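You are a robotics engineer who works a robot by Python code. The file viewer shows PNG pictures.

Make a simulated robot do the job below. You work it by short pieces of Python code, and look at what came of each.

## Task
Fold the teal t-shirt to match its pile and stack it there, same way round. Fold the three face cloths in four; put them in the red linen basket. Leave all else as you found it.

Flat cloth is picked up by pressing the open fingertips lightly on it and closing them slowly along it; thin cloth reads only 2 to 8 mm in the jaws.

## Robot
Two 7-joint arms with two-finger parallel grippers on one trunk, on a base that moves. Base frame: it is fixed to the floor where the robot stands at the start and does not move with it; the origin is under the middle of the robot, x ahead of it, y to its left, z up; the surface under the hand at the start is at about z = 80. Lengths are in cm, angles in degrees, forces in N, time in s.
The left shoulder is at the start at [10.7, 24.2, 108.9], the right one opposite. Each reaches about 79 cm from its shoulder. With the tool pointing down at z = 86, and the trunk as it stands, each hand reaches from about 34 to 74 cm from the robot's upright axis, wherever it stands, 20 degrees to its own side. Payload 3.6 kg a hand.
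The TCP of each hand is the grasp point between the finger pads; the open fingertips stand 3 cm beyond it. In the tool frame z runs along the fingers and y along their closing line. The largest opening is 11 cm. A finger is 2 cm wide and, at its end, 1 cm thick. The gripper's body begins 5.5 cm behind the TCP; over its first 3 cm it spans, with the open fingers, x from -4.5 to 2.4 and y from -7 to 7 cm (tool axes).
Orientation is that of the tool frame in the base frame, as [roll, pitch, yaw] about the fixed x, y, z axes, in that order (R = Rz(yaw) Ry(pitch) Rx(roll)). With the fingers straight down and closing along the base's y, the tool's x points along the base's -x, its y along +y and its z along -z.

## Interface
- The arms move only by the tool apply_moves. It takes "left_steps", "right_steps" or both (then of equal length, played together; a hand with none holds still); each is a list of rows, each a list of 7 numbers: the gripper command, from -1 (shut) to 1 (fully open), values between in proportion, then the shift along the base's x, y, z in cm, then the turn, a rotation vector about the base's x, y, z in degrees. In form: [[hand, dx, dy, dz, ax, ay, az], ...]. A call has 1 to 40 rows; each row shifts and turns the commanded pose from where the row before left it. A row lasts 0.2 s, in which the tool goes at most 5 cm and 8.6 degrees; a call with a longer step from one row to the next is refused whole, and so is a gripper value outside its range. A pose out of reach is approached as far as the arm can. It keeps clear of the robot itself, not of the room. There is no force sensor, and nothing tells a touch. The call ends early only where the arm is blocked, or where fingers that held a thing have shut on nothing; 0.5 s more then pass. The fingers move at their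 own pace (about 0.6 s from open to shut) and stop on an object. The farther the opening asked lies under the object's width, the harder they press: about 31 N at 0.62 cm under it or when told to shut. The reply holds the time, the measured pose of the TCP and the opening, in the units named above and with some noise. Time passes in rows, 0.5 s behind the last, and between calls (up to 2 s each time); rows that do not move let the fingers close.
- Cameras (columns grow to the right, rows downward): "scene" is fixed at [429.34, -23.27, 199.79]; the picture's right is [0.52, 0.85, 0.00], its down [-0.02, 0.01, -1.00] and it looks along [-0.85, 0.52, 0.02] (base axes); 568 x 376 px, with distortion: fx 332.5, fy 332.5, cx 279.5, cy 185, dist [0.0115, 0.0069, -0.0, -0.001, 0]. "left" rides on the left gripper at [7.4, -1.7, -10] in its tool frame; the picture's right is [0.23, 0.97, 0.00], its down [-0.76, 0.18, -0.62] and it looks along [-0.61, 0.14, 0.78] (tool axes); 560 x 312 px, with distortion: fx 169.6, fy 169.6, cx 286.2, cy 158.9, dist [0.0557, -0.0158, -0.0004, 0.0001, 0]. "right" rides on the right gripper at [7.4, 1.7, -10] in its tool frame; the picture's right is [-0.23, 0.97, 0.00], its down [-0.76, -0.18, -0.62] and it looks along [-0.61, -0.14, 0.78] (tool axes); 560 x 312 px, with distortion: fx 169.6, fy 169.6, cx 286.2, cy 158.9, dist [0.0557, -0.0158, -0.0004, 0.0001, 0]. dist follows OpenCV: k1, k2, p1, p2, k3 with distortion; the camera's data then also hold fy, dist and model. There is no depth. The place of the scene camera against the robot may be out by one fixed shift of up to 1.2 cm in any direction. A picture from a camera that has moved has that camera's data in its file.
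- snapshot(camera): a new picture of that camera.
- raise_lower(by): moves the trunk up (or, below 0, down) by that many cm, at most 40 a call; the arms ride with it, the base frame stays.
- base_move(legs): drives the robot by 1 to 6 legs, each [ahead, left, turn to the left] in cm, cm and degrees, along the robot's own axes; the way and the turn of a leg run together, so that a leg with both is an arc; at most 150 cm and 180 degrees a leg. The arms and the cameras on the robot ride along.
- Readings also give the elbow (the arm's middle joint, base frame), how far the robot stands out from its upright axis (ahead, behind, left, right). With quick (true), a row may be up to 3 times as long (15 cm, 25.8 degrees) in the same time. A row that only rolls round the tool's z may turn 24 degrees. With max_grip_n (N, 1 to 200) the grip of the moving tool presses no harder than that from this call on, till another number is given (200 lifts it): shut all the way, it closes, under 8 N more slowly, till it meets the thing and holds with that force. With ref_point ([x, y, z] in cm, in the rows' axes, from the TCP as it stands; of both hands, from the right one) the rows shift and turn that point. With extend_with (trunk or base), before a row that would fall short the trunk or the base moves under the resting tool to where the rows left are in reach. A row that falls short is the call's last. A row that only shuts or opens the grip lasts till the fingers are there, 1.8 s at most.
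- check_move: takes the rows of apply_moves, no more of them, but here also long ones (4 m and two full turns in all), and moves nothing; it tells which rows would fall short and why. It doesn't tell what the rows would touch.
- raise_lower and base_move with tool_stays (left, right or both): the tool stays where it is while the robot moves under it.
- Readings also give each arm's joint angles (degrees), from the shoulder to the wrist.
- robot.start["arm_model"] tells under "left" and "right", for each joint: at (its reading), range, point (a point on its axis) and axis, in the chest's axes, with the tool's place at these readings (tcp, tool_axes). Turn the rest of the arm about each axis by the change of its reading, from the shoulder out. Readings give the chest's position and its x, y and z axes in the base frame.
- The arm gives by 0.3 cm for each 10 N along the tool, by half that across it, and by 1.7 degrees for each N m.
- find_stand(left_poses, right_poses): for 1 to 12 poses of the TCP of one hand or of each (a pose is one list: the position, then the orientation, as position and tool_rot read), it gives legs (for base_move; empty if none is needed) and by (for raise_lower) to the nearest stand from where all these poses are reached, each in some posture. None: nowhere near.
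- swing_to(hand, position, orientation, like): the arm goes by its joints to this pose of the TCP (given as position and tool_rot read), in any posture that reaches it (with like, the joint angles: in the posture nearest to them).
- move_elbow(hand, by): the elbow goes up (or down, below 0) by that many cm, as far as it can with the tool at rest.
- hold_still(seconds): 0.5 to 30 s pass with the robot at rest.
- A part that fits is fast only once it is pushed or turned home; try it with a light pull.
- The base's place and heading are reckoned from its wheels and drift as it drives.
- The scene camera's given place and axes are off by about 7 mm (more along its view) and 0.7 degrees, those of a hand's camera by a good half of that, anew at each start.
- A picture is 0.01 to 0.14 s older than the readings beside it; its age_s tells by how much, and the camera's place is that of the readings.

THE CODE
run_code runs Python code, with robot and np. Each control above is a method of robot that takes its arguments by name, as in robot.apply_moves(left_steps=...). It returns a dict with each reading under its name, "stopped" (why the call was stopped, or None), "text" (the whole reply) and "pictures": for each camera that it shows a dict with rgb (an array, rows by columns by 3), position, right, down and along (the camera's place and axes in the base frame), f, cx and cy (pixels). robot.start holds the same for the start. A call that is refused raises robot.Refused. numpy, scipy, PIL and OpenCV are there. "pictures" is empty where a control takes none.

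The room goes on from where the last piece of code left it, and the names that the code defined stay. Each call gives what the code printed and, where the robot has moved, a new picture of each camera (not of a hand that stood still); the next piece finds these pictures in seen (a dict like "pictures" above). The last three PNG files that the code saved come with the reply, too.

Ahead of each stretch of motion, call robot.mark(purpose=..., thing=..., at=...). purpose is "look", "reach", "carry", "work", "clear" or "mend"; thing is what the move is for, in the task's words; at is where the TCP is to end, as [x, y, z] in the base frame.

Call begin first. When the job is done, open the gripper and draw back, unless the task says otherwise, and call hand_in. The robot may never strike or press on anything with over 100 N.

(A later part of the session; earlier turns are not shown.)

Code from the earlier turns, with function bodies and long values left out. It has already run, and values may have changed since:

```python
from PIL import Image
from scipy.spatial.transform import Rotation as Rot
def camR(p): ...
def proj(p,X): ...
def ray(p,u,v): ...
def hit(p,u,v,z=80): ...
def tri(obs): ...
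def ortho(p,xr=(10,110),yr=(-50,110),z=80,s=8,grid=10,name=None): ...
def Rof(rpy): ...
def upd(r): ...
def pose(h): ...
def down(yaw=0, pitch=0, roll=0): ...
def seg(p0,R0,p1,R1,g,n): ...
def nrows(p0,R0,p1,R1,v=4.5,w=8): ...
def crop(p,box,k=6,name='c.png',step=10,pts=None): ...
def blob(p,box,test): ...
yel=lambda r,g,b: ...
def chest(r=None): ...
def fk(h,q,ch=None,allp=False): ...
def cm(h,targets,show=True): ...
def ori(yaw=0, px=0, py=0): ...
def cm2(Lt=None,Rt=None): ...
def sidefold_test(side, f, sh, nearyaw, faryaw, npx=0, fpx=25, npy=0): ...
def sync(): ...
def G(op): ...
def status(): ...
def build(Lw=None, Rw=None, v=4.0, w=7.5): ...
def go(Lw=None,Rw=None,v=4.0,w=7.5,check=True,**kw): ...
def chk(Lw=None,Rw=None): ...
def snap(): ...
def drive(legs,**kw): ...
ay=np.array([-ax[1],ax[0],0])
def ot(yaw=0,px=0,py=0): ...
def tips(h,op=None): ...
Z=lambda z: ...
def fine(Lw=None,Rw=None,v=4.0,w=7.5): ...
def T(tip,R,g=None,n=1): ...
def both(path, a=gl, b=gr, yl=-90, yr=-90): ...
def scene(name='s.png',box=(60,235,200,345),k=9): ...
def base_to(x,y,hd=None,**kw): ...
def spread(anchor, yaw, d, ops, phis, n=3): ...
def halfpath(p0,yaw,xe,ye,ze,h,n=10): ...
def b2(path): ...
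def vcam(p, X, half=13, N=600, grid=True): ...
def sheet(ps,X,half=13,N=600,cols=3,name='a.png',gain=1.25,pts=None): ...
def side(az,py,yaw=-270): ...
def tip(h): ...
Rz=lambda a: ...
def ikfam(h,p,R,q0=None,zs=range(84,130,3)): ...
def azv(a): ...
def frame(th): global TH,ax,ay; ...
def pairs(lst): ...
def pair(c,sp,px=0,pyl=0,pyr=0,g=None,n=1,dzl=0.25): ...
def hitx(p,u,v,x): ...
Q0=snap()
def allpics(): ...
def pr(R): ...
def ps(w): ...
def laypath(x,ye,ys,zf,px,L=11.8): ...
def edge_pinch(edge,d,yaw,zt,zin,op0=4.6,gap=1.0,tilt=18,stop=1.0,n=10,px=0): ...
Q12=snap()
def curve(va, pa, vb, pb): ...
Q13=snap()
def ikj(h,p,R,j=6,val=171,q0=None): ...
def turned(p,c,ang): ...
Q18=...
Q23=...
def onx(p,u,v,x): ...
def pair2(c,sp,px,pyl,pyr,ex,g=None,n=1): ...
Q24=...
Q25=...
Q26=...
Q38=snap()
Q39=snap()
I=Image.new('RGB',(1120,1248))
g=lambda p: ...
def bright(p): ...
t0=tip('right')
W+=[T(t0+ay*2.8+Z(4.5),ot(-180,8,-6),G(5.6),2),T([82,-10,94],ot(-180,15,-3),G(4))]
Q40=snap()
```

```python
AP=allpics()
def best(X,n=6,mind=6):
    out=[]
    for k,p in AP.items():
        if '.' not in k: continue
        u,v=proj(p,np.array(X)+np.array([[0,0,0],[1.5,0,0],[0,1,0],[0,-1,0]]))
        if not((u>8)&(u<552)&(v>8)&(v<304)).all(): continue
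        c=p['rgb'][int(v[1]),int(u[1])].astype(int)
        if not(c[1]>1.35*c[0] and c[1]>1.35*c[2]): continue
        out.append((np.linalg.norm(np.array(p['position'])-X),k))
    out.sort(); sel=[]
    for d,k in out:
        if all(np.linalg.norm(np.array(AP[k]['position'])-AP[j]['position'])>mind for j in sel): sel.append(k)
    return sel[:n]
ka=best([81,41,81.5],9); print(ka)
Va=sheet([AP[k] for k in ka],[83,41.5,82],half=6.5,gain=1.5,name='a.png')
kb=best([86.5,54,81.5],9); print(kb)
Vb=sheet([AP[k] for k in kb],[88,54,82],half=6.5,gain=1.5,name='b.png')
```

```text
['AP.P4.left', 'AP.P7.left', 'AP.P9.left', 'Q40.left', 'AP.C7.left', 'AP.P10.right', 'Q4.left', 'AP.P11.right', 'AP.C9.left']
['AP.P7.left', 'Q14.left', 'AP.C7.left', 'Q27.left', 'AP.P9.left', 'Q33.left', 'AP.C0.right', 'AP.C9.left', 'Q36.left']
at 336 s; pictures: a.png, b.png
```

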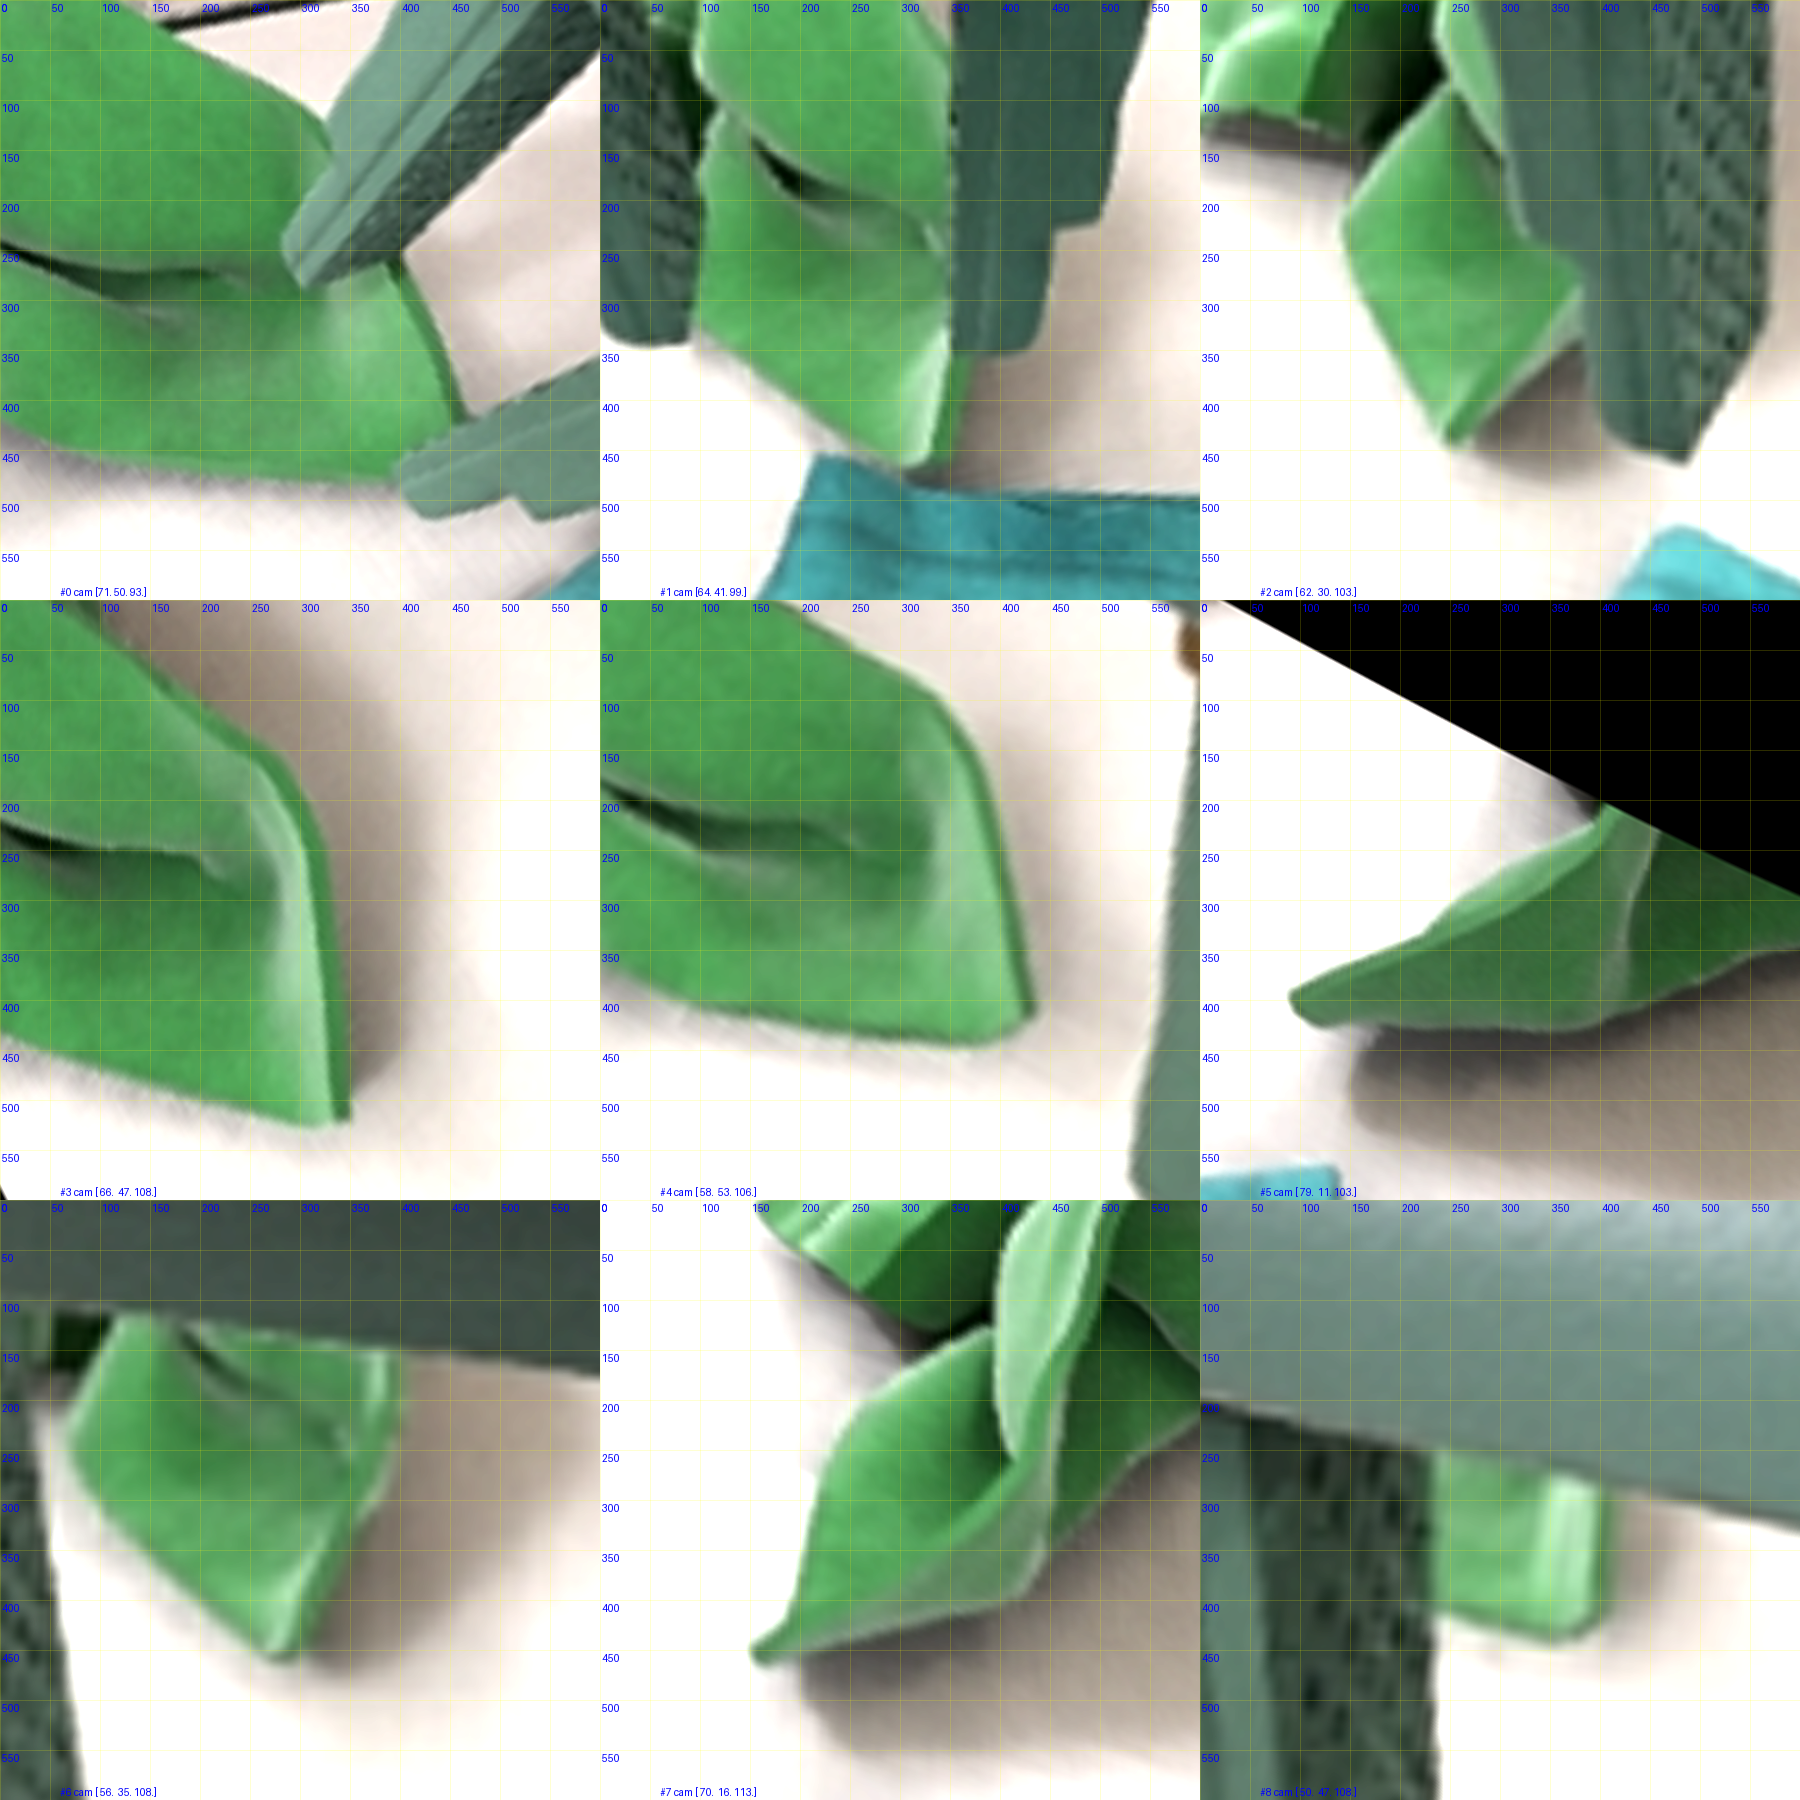

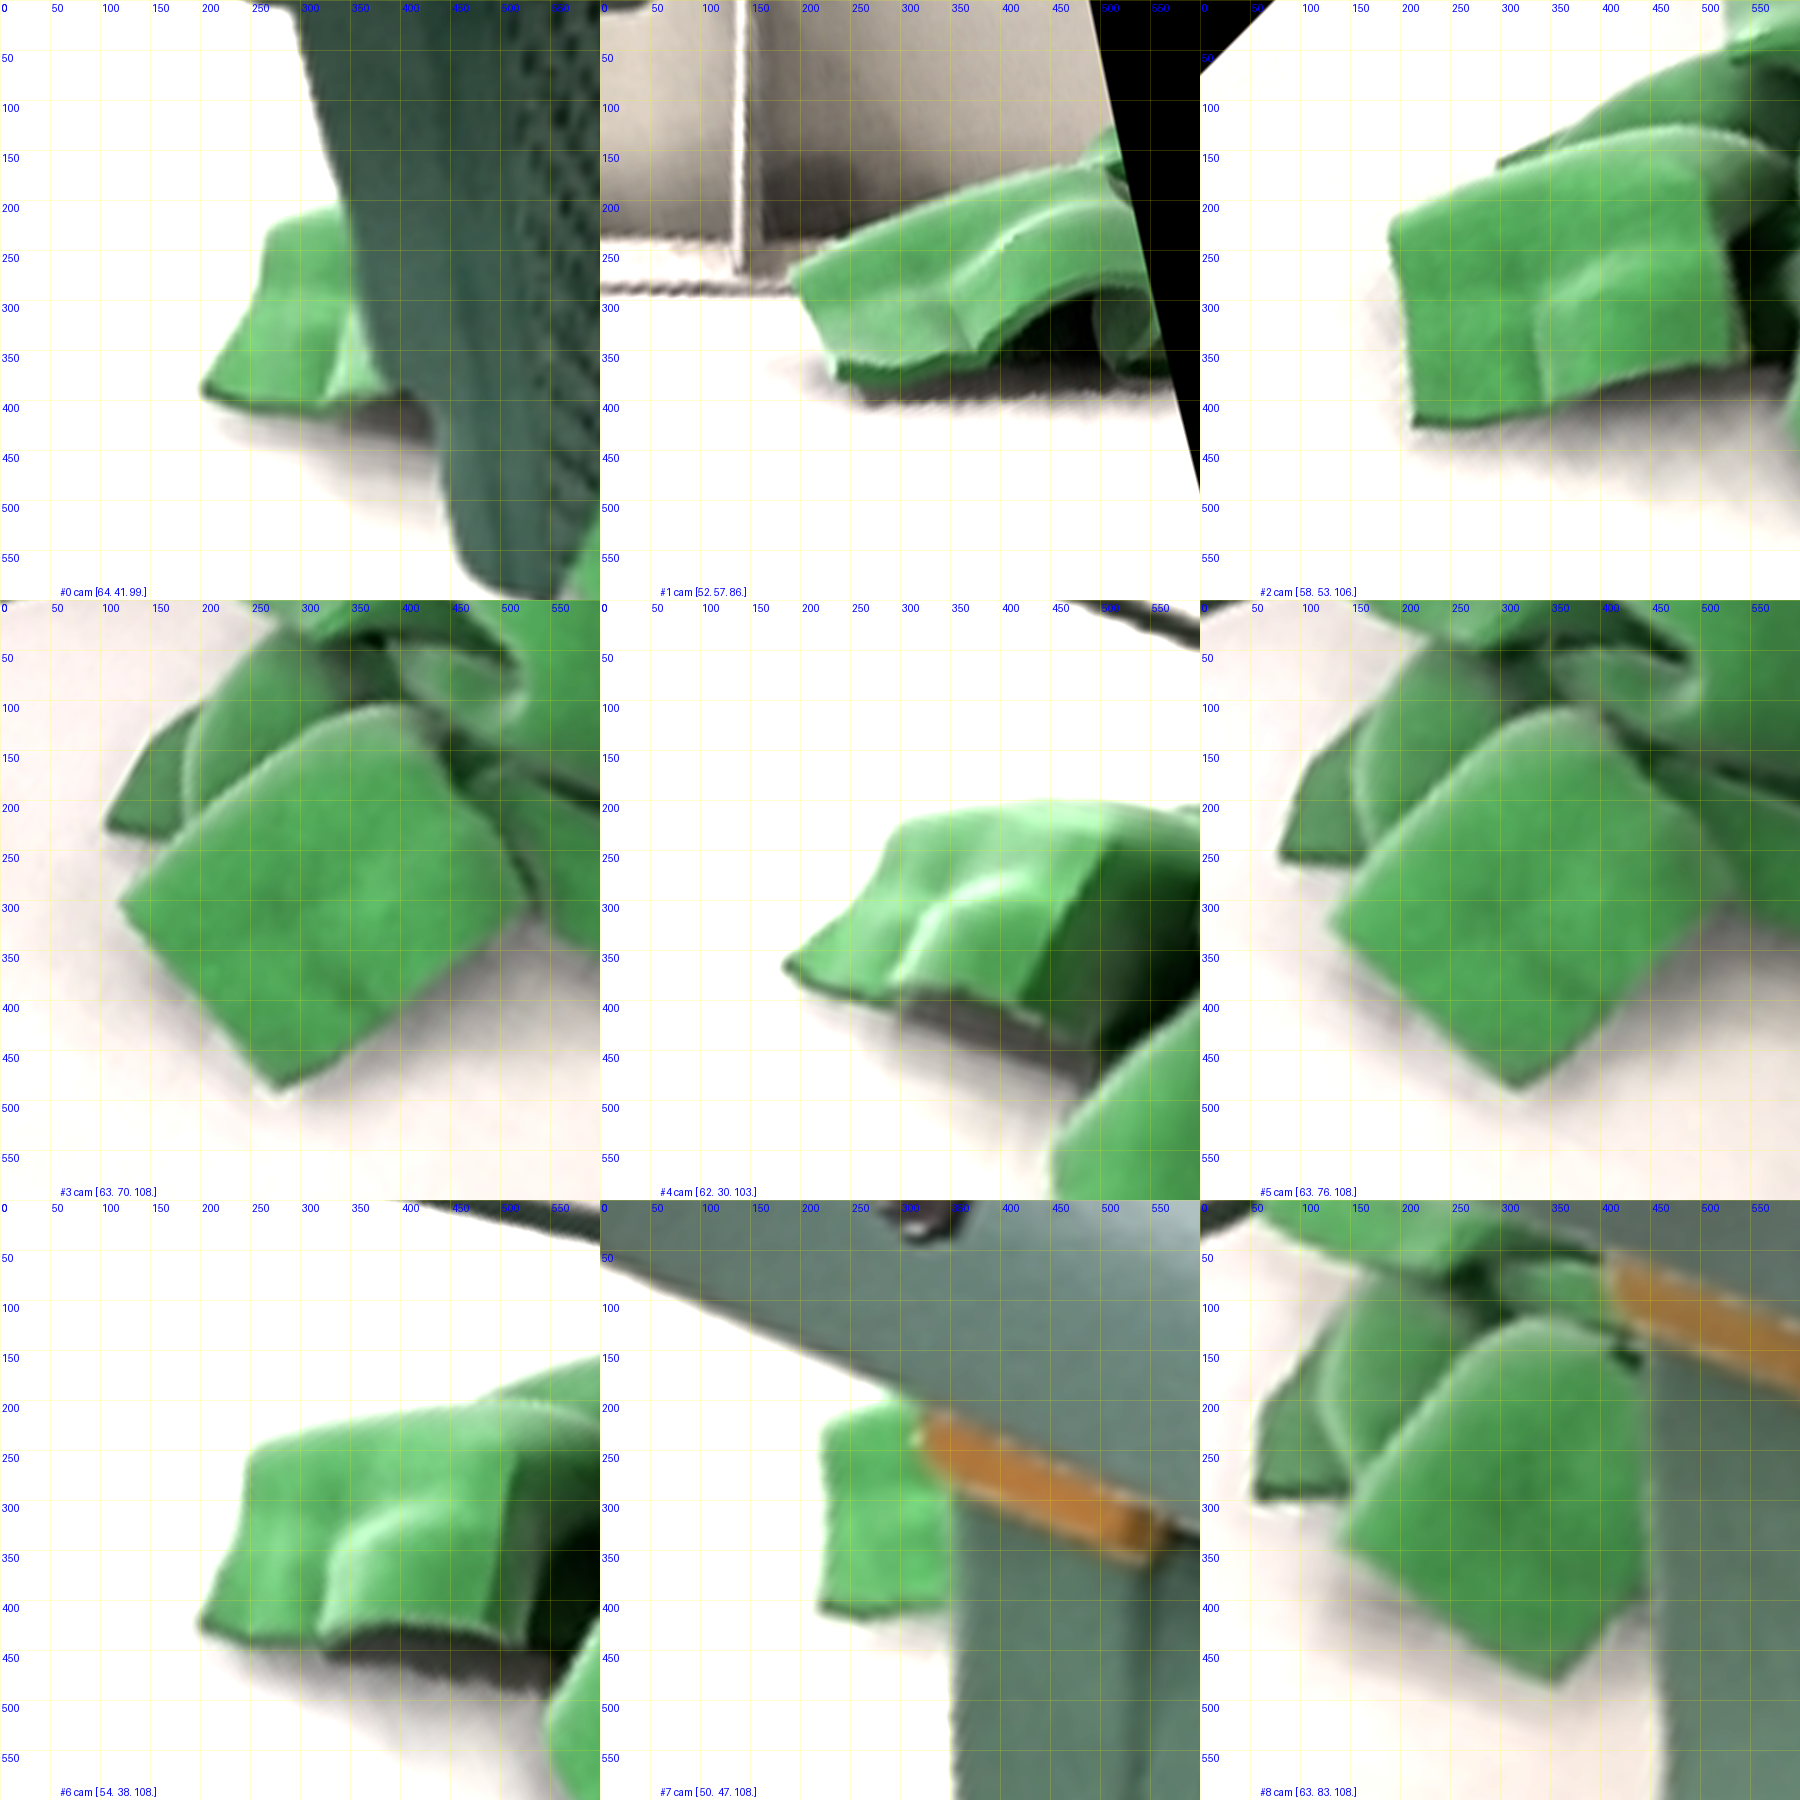

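```python
print('tip',tri([(Va[3],342,518),(Va[4],428,415),(Va[5],88,397),(Va[7],152,450),(Va[6],290,455)]))
print('rising edge (5 vs 3)'); curve(Va[5],[(130,378),(180,356),(230,337),(290,305),(350,272),(400,240)],Va[3],[(342,518),(336,450),(328,370),(320,290),(305,215),(275,165),(200,110)])
print('floor edge',[hit(Va[3],u,v,80.5).round(1) for u,v in[(310,525),(250,510),(150,480),(50,448),(0,432)]])
print('floor edge',[hit(Va[4],u,v,80.5).round(1) for u,v in[(385,443),(300,440),(200,430),(100,415),(0,368)]])
print('floor edge (3 vs 4/7)'); curve(Va[3],[(310,525),(250,510),(150,480),(50,448)],Va[7],[(152,450),(170,450),(188,425),(203,350),(218,270),(245,215)])
print('wall foot',[hit(Va[3],u,v,80.5).round(1) for u,v in[(280,500),(275,430),(270,360)]])
print('flap corner',tri([(Vb[0],203,390),(Vb[1],237,372),(Vb[2],214,424),(Vb[3],275,492),(Vb[4],185,368),(Vb[5],320,491),(Vb[6],200,425)]))
print('flap kink',tri([(Vb[0],325,408),(Vb[1],377,360),(Vb[2],347,407),(Vb[4],295,398),(Vb[6],320,440)]))
print('flap far end',tri([(Vb[1],190,275),(Vb[2],192,225),(Vb[3],118,302),(Vb[5],127,323)]))
print('arch',tri([(Vb[2],530,360),(Vb[4],415,410),(Vb[6],490,435),(Vb[3],530,300)]))
V=sheet([AP[k] for k in['Q14.left','Q13.left','AP.P9.left','AP.C7.left','AP.C0.right','AP.P11.right']],[87,48,82],half=6,gain=1.9)
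```

```text
tip (array([78.85, 40.8 , 80.8 ]), [1.31, 0.89, 0.67, 0.57, 0.59])
rising edge (5 vs 3)
(130, 378) [79.2 41.8 80. ] [0.01, 0.01]
(180, 356) [80.3 41.6 80.7] [0.0, 0.0]
(230, 337) [81.5 41.4 81.3] [0.0, 0.0]
(290, 305) [82.7 41.1 82.2] [0.0, 0.0]
(350, 272) [84. 41. 83.] [0.0, 0.0]
(400, 240) [85.1 41.2 83.6] [0.0, 0.0]
floor edge [array([78.5, 42.7, 80.5]), array([79.3, 43.8, 80.5]), array([80.6, 45.6, 80.5]), array([82. , 47.5, 80.5]), array([82.7, 48.4, 80.5])]
floor edge [array([79.7, 41. , 80.5]), array([80.5, 42.6, 80.5]), array([81.6, 44.4, 80.5]), array([82.9, 46.2, 80.5]), array([85.2, 47.7, 80.5])]
floor edge (3 vs 4/7)
(310, 525) [79.7 42.3 77.7] [0.0, 0.0]
(250, 510) [81.  43.4 76.8] [0.0, 0.0]
(150, 480) [82.4 45.5 76.9] [0.0, 0.0]
(50, 448) [83.8 47.5 77.1] [0.01, 0.01]
wall foot [array([79.3, 43.1, 80.5]), array([80.9, 42.7, 80.5]), array([82.6, 42.3, 80.5])]
flap corner (array([85.74, 55.67, 80.09]), [0.53, 0.71, 0.22, 0.85, 0.47, 0.82, 0.47])
flap kink (array([86.08, 52.59, 80.72]), [0.2, 0.22, 0.33, 0.31, 0.58])
flap far end (array([90.35, 56.8 , 81.95]), [0.61, 0.3, 0.49, 0.43])
arch (array([86.15, 49.14, 81.69]), [0.29, 0.47, 0.44, 0.44])
at 336 s; pictures: a.png
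```

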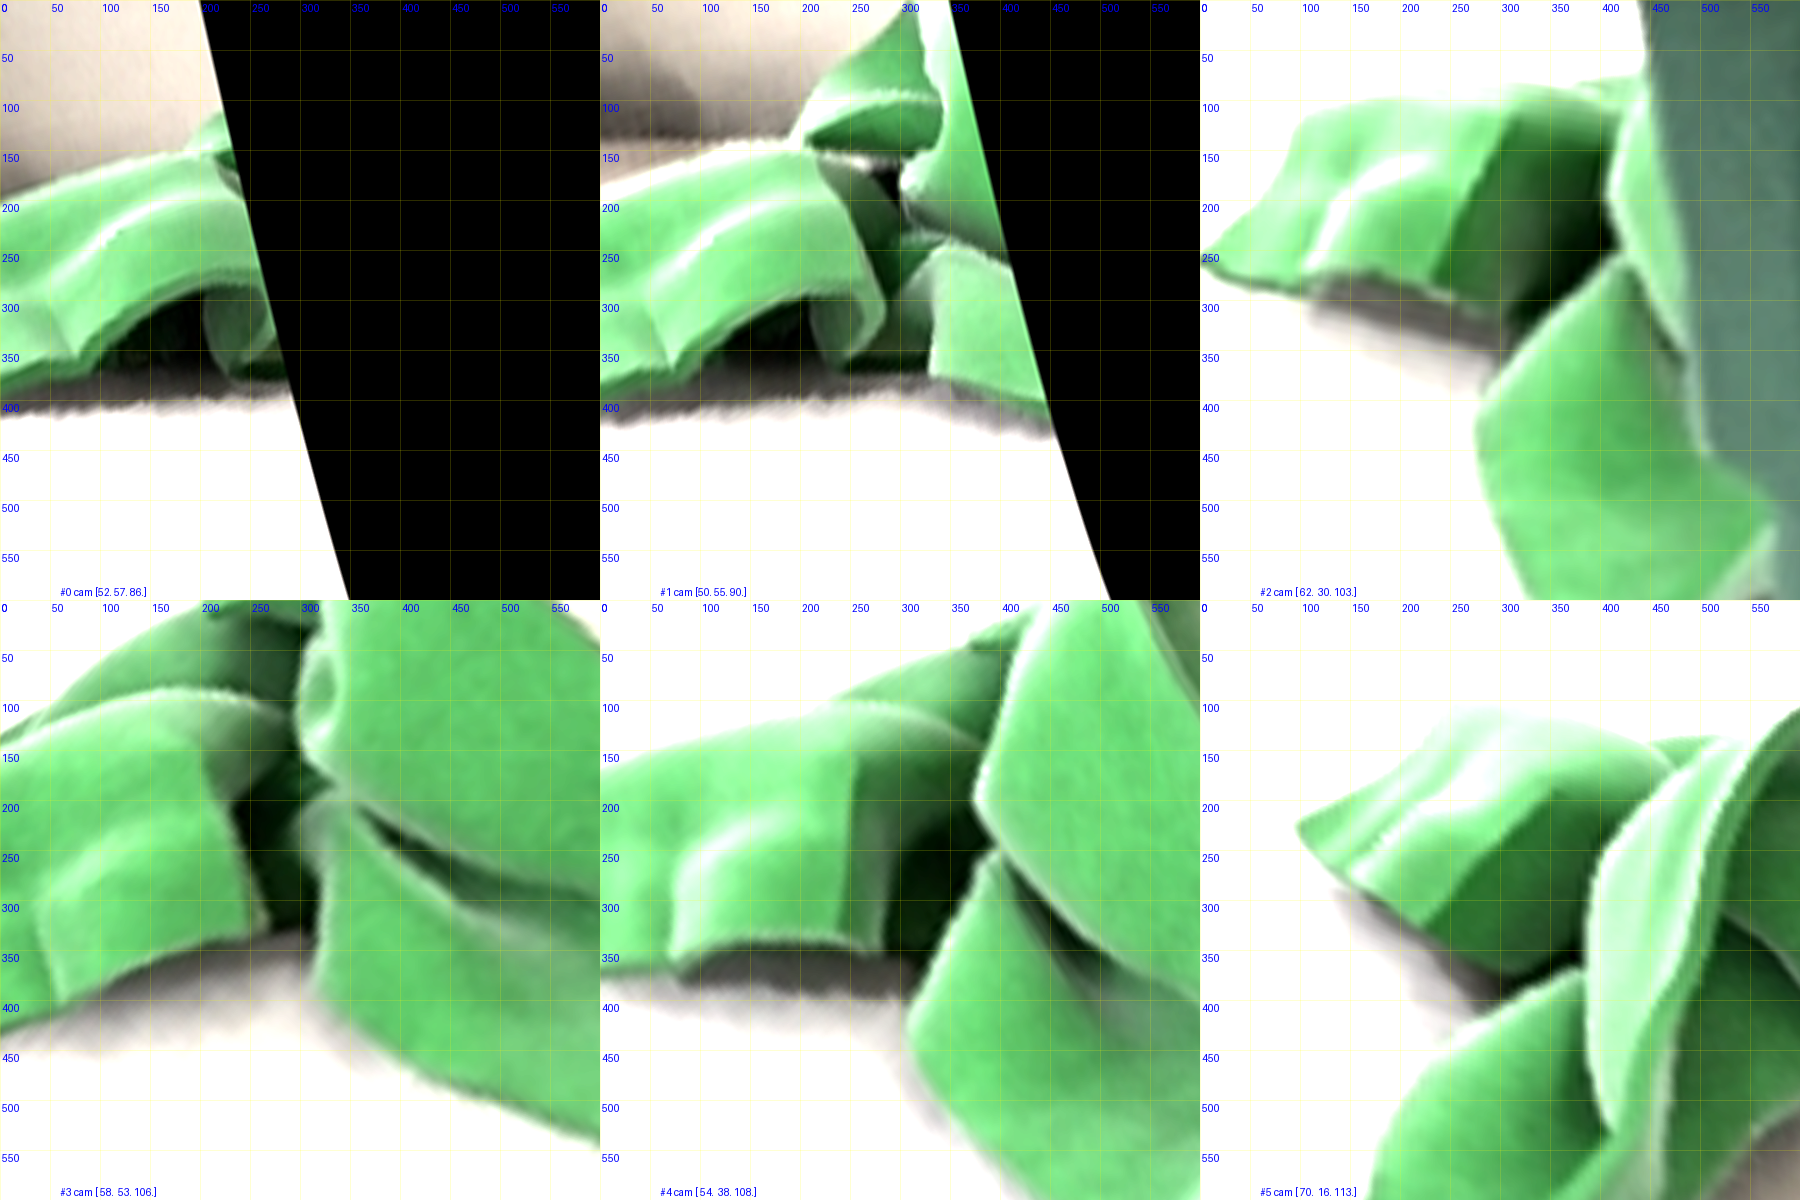

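```python
robot.mark(purpose='reach',thing='green face cloth',at=[81,43,86])
base_to(12.3,45,-2)
frame(0)
def Rpinch(azd,yaw0,tilt,lean):
    # closing along azimuth azd; fingers lean by tilt toward azd and by lean toward azd+90
    return Rot.from_euler('z',azd,degrees=True)*ori(yaw0,tilt,lean)
RLg=Rpinch(7,-90,13,-12); RRg=Rpinch(-34,-270,11,14)
Lw=[T([78,64,92],Rpinch(3,-90,8,-9),G(4)),T([85.5,55.5,86],RLg,G(3.8))]
Rw=[T([81,34,92],Rpinch(-17,-225,12,6),G(4)),T([79,42,86],RRg,G(3.8))]
print(fine(Lw,Rw))
print(fine(Lw+[T([88.5,54,80.4],RLg)],Rw+[T([81.5,43,80.2],RRg)]))
Q41=snap()
V=sheet([Q41['left'],Q41['right']],[84,48,82],half=12,gain=1.5,N=800,cols=2)
```

```text
left [70.62, 75.05, 99.1] [180.0, 5.1, 89.5] op 3.67 err [0. 0. 0.] q [107.8, 50.7, -77.5, 85.6, 140.9, -128.0, -6.9]
right [83.02, 26.54, 96.9] [177.1, -14.9, -1.8] op 3.96 err [0. 0. 0.] q [117.4, 17.1, -103.6, 54.5, -114.2, 94.9, 9.1]
base [12.45, 45.5, -1.6] chest [21.63, 45.16, 108.98] t 339.2
every row is in reach
every row is in reach
at 339 s; pictures: scene, right, left, a.png
```

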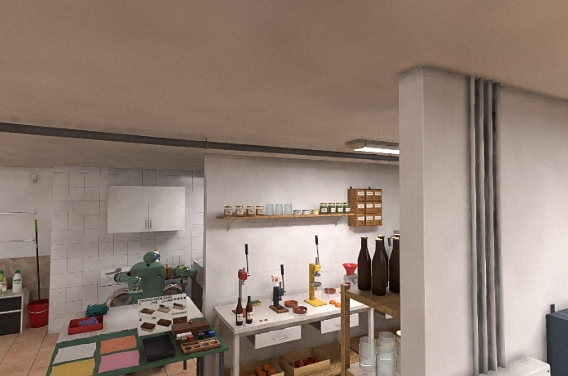

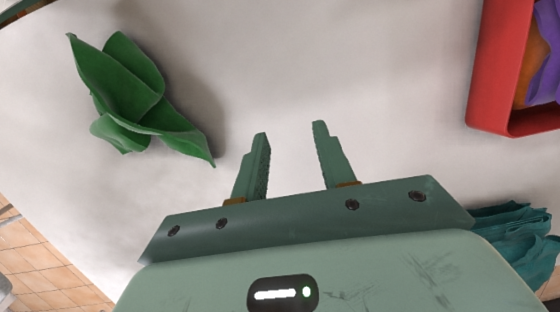

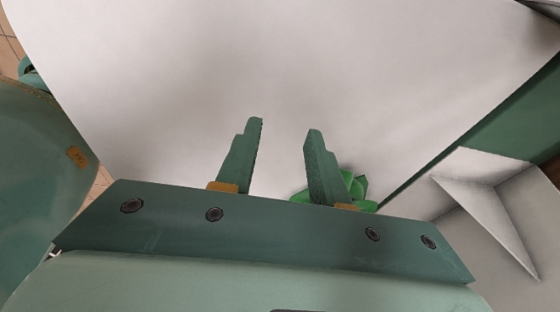

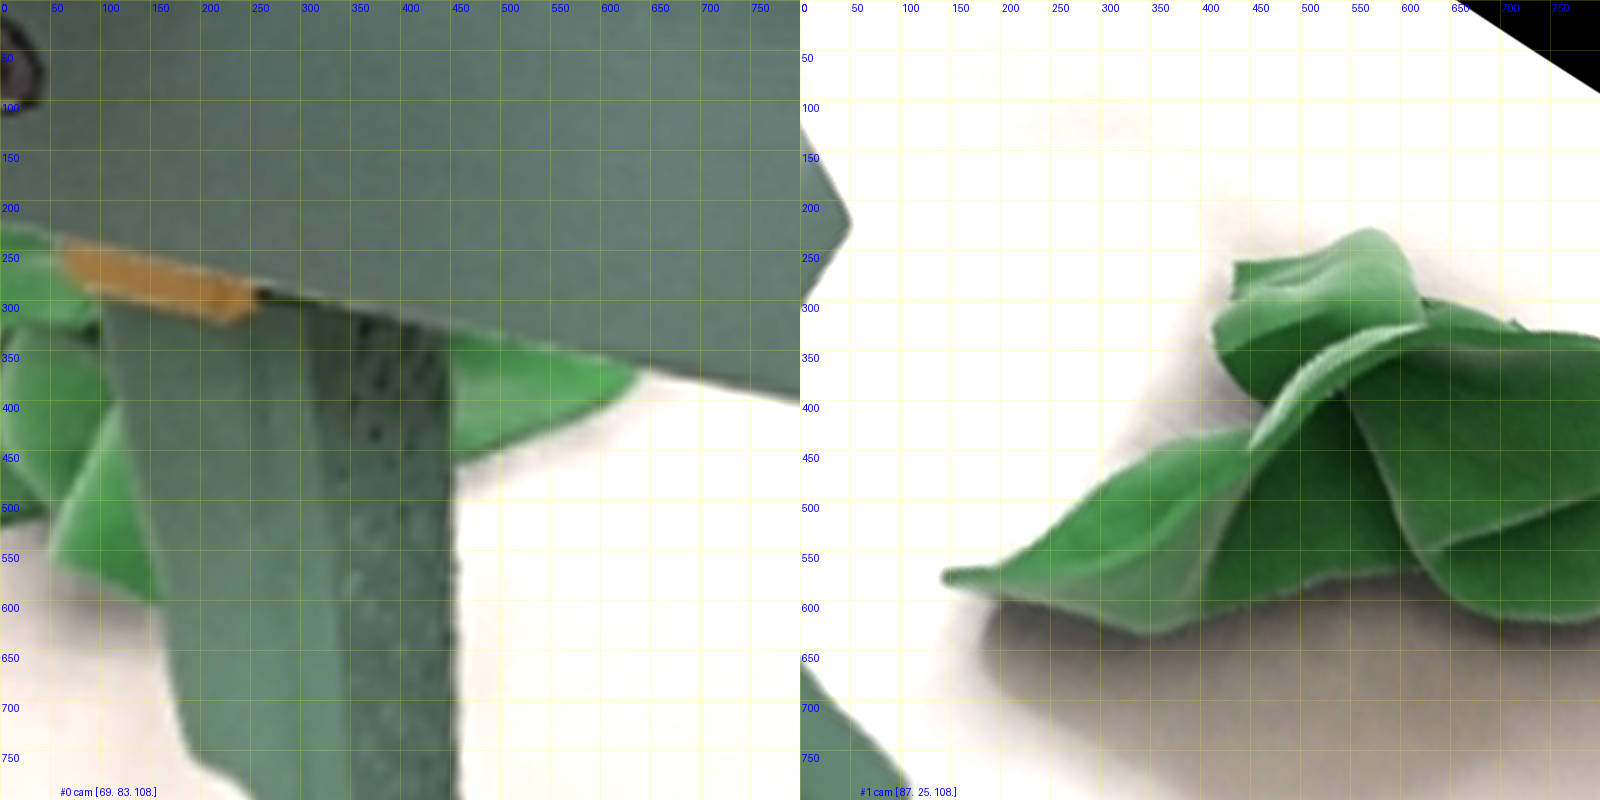

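```python
go(Lw,Rw)
Q42=snap()
a=ortho(Q42['left'],xr=(76,96),yr=(44,64),z=80.7,s=40,grid=2); b=ortho(Q42['right'],xr=(72,92),yr=(34,54),z=80.5,s=40,grid=2)
I=Image.new('RGB',(1600,800)); I.paste(a,(0,0)); I.paste(b,(800,0)); I.save('b.png')
V=sheet([Q42['right'],Q41['right'],Q42['left']],[82,43,81.5],half=6.5,gain=1.5,pts=tips('right'))
I=Image.new('RGB',(1120,1248)); I.paste(g(Q42['left']),(0,0)); I.paste(g(Q42['right']),(0,624)); I.save('c.png')
```

```text
left [84.74, 55.95, 88.9] [166.8, 11.7, 97.0] op 3.96 err [-0.02 -0.07  0.04] q [95.4, 14.3, -71.8, 50.6, 101.1, -94.5, -17.9]
right [78.16, 41.68, 88.92] [-168.8, 13.9, -123.9] op 3.96 err [ 0.03 -0.05  0.06] q [100.7, 9.6, -86.7, 67.1, -133.4, 92.5, 154.8]
base [12.45, 45.51, -1.6] chest [21.62, 45.13, 108.98] t 343.2
at 343 s; pictures: scene, right, left, b.png, a.png, c.png
```

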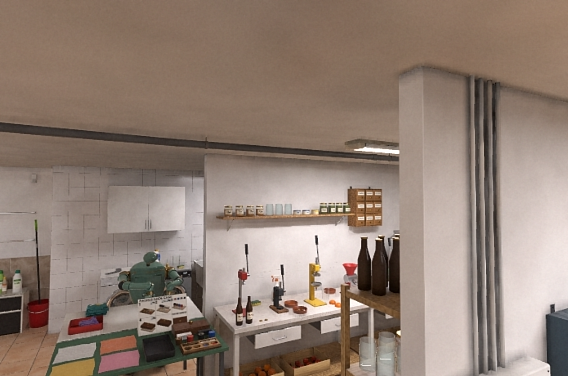

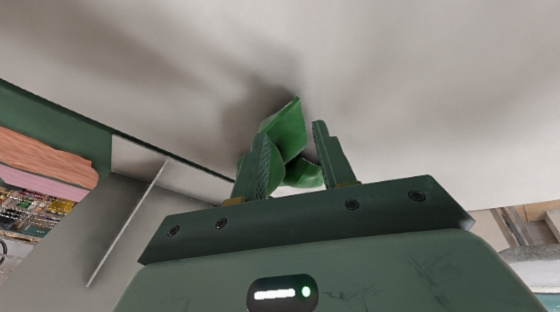

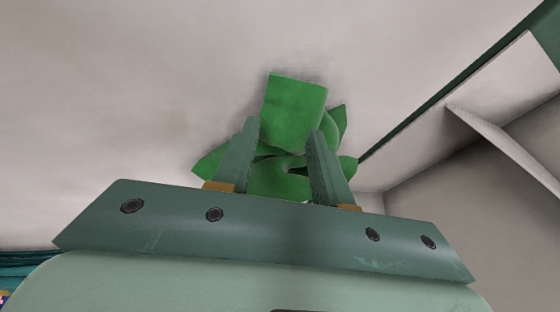

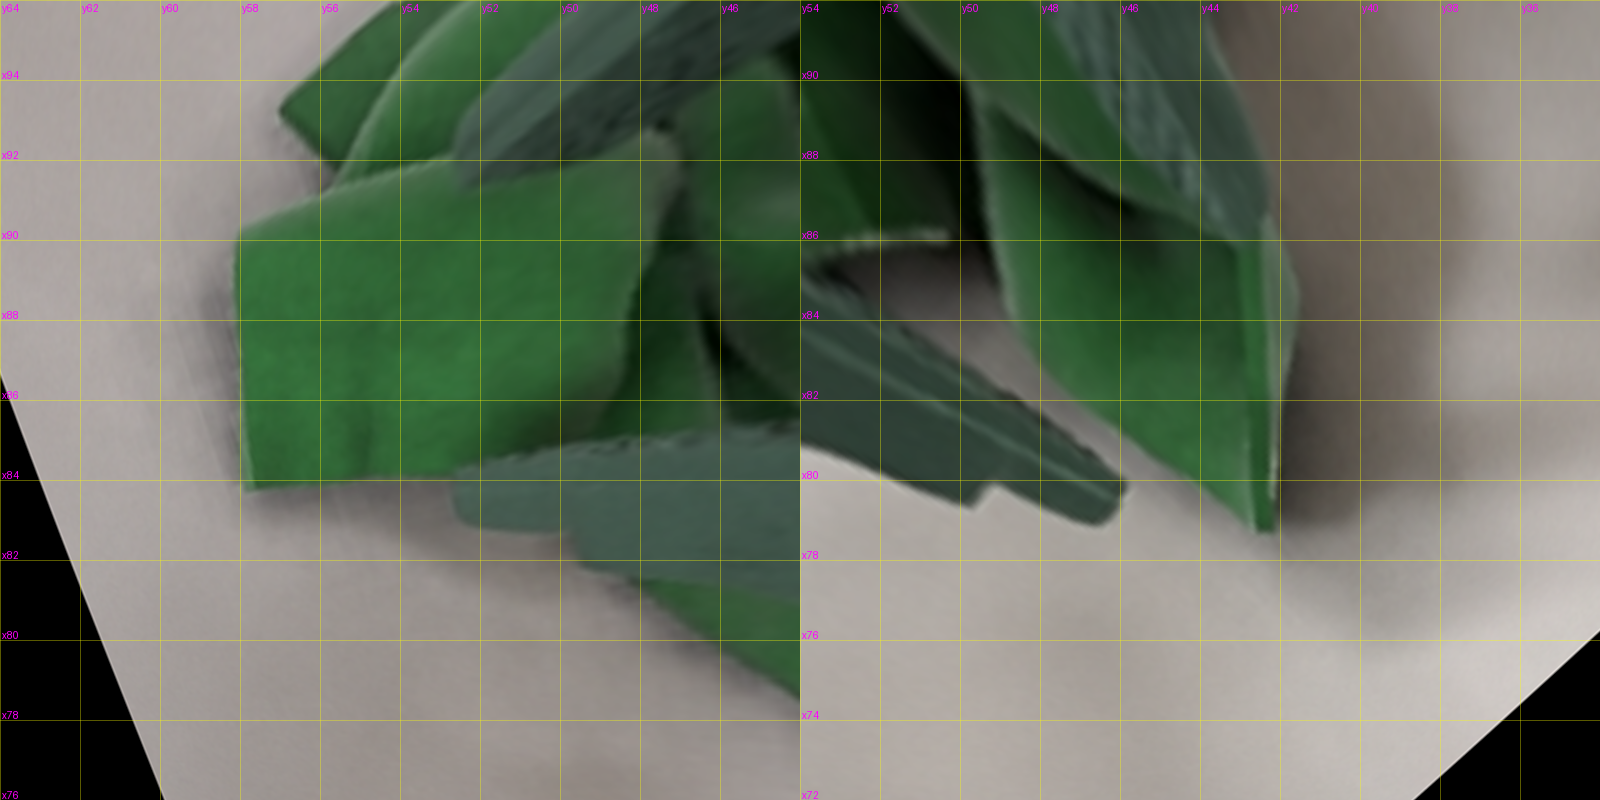

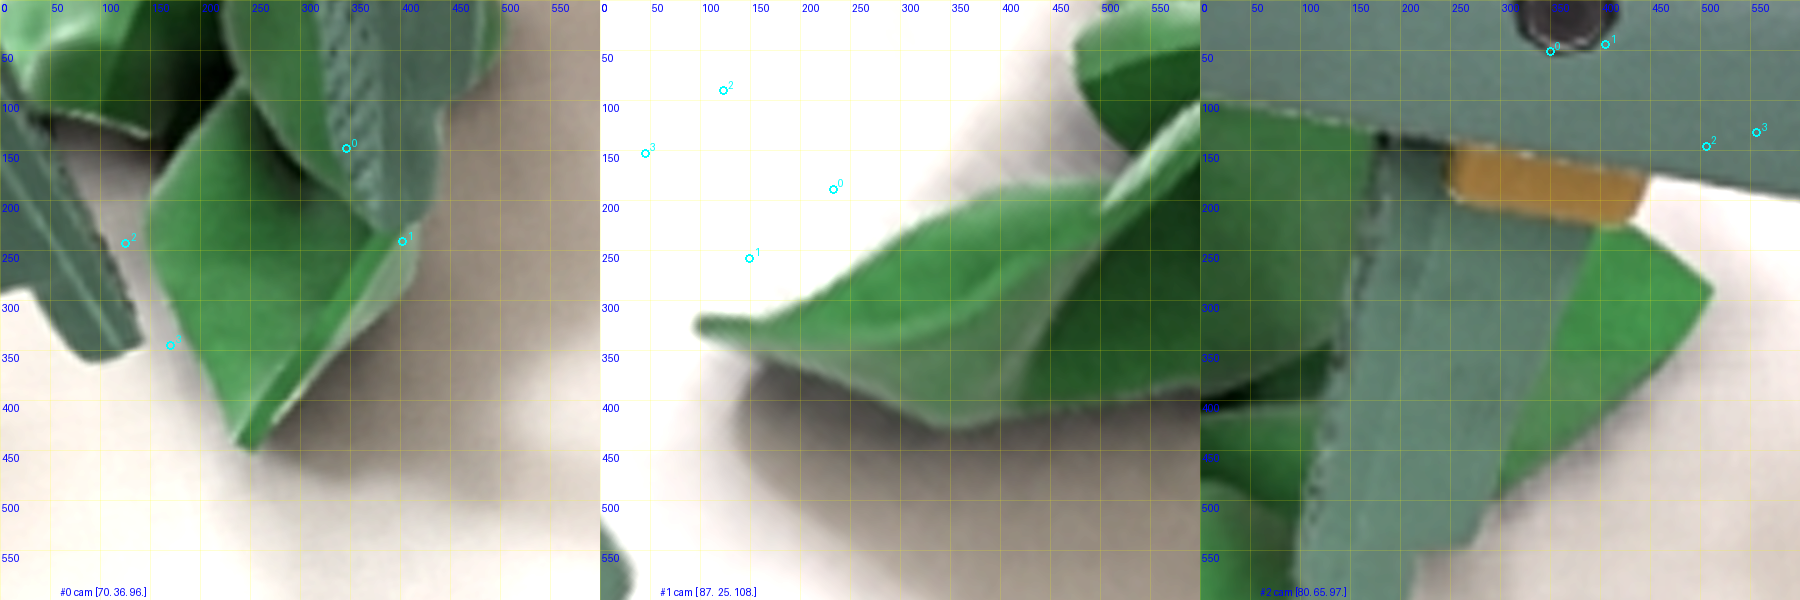

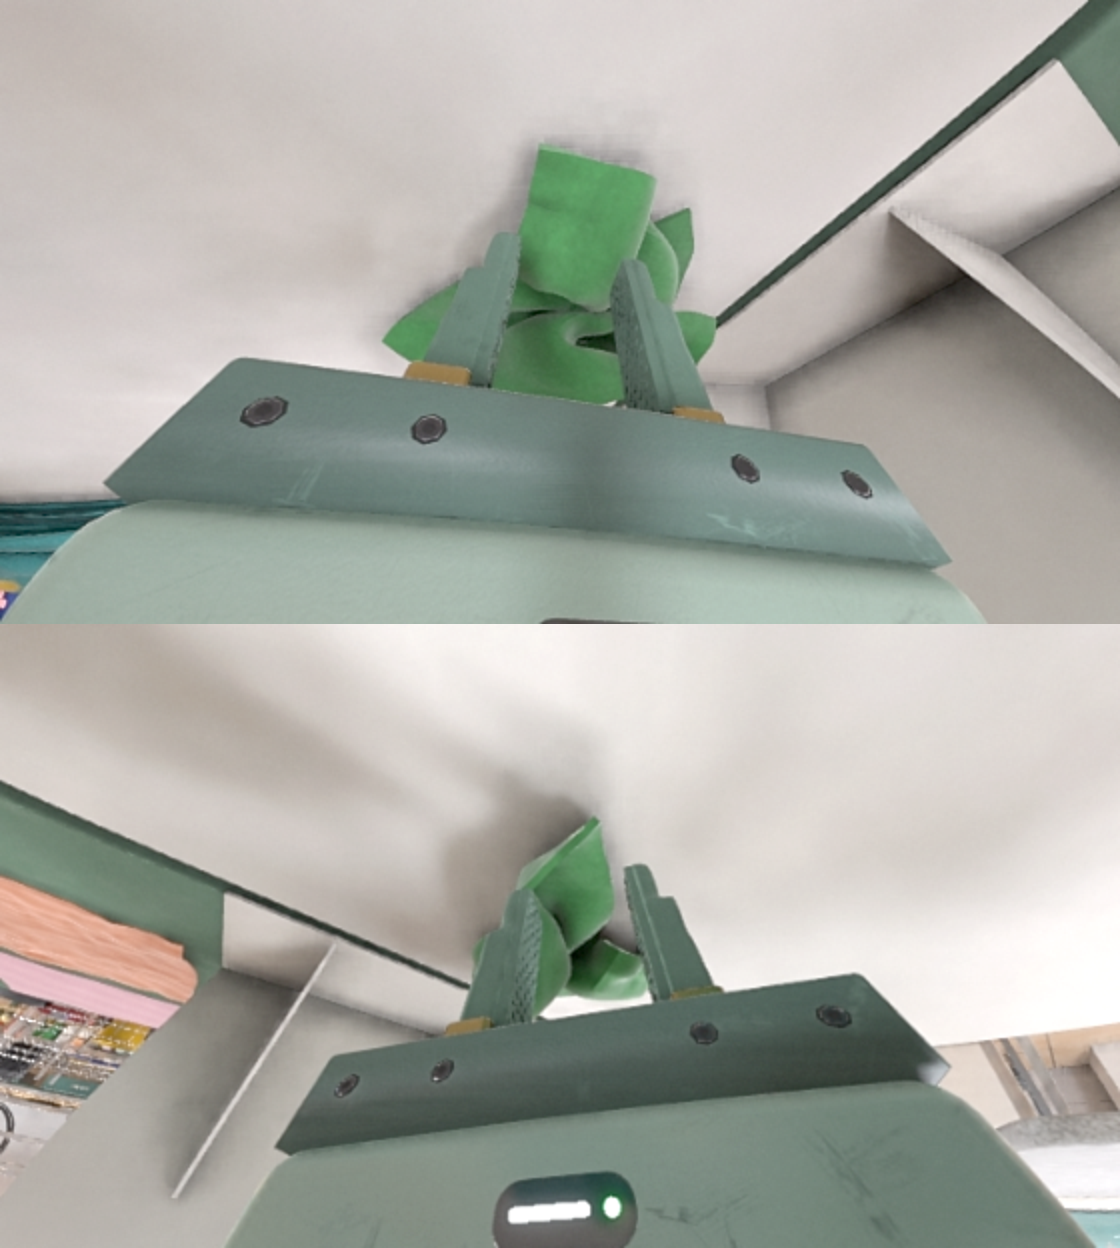

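```python
print('tip',tri([(V[0],245,447),(V[1],97,326)]))
curve(V[1],[(160,328),(220,333),(290,328),(350,308),(420,262)],V[0],[(245,447),(285,385),(320,330),(355,275),(385,235),(420,190)])
print('floor edge'); curve(V[1],[(180,314),(240,280),(300,232),(360,203)],V[0],[(232,442),(215,380),(190,335),(160,280),(148,230),(152,190),(200,130)])
print('bottom bulge',tri([(V[0],415,275),(V[1],345,427)]))
VV=sheet([Q42['left'],Q41['right'],Q41['left']],[86,55,81.5],half=6,gain=1.5,pts=tips('left'))
```

```text
tip (array([78.03, 41.55, 81.46]), [0.39, 0.39])
(160, 328) [78.9 42.4 80.1] [0.11, 0.11]
(220, 333) [80.2 42.7 79.8] [0.0, 0.0]
(290, 328) [82.  42.2 81.5] [0.0, 0.0]
(350, 308) [83.5 41.2 84.3] [0.05, 0.05]
(420, 262) [84.4 42.1 83.9] [0.74, 0.74]
floor edge
(180, 314) [79.1 43.  79.7] [0.0, 0.0]
(240, 280) [80.2 44.1 80. ] [0.0, 0.0]
(300, 232) [81.2 45.7 80.2] [0.0, 0.0]
(360, 203) [82.2 47.2 79.9] [0.0, 0.0]
bottom bulge (array([83.83, 40.79, 81.37]), [0.42, 0.42])
at 343 s; pictures: a.png
```

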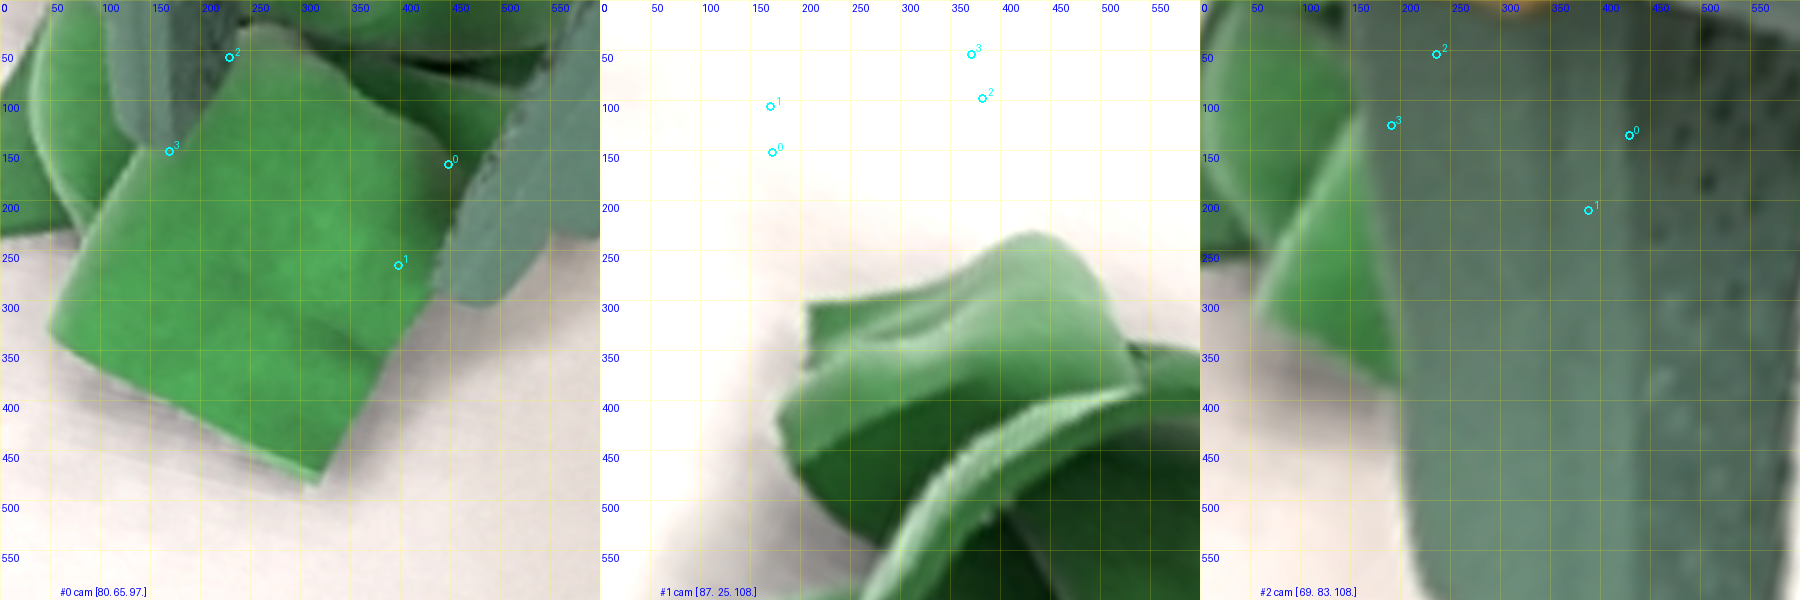

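```python
def pinchR(edge,azd,yaw0,tilt,lean,zt,zin,op0,gap,stop=0.3,n=10):
    R=Rpinch(azd,yaw0,tilt,lean); d=np.array([np.cos(np.radians(azd)),np.sin(np.radians(azd)),0])
    e=R.apply([0,1,0]); e=e*np.sign(e@d); s=e[2]; sl=abs(R.apply([1,0,0])[2])
    inner=np.array([edge[0],edge[1],0.])+d*(op0*(e@d)-gap); out=[]
    for op in np.linspace(op0,0,n+1):
        o=max(op,stop); zi=max(zin,zt+sl+s*(0.9+o))
        out.append(T(inner+Z(zi)-e*o/2,R,G(op),1))
    return out,R,inner
WL,RLg,iL=pinchR([84.3,55.7],3,-90,11,-6,79.95,80.4,3.9,1.0)
WR,RRg,iR=pinchR([80.5,44.5],-35,-270,8,8,79.65,80.1,3.6,1.1)
uR=np.array([0.57,0.82,0])
Lw=[(WL[0][0]+Z(3),RLg,WL[0][2],2),(WL[0][0]+Z(1.2),RLg,WL[0][2],1),(WL[0][0],RLg,WL[0][2],2)]+WL[1:]+[(WL[-1][0],RLg,-1,1)]
Rw=[(WR[0][0]+Z(3.3)+uR*1.3,RRg,WR[0][2],2),(WR[0][0]+Z(1.0)+uR*1.0,RRg,WR[0][2],1),(WR[0][0],RRg,WR[0][2],2)]+WR[1:]+[(WR[-1][0],RRg,-1,1)]
print(iL,iR,[np.round(w[0]+w[1].apply([0,0,3]),2) for w in (WL[0],WL[-1],WR[0],WR[-1])])
t=fine(Lw,Rw); print(t)
if 'every' in t:
    go(Lw[:3],Rw[:3])
    Q43=snap()
    I=Image.new('RGB',(1120,1248)); I.paste(g(Q43['left']),(0,0)); I.paste(g(Q43['right']),(0,624)); I.save('c.png')
```

```text
[87.12 55.85  0.  ] [82.52 43.09  0.  ] [array([85.21, 55.71, 80.6 ]), array([86.98, 55.84, 80.37]), array([81.08, 44.14, 80.16]), array([82.4 , 43.17, 80.08])]
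every row is in reach
left [84.62, 55.9, 83.59] [169.2, 5.9, 93.2] op 3.96 err [-0.01 -0.09  0.07] q [92.5, 8.5, -73.4, 40.3, 97.8, -93.6, -26.6]
right [80.47, 44.04, 83.19] [-171.9, 8.0, -124.9] op 3.64 err [-0.03  0.    0.09] q [96.8, -6.1, -88.6, 37.2, -129.3, 90.3, 141.8]
base [12.45, 45.51, -1.6] chest [21.61, 45.12, 108.99] t 344.8
at 345 s; pictures: scene, right, left, c.png
```

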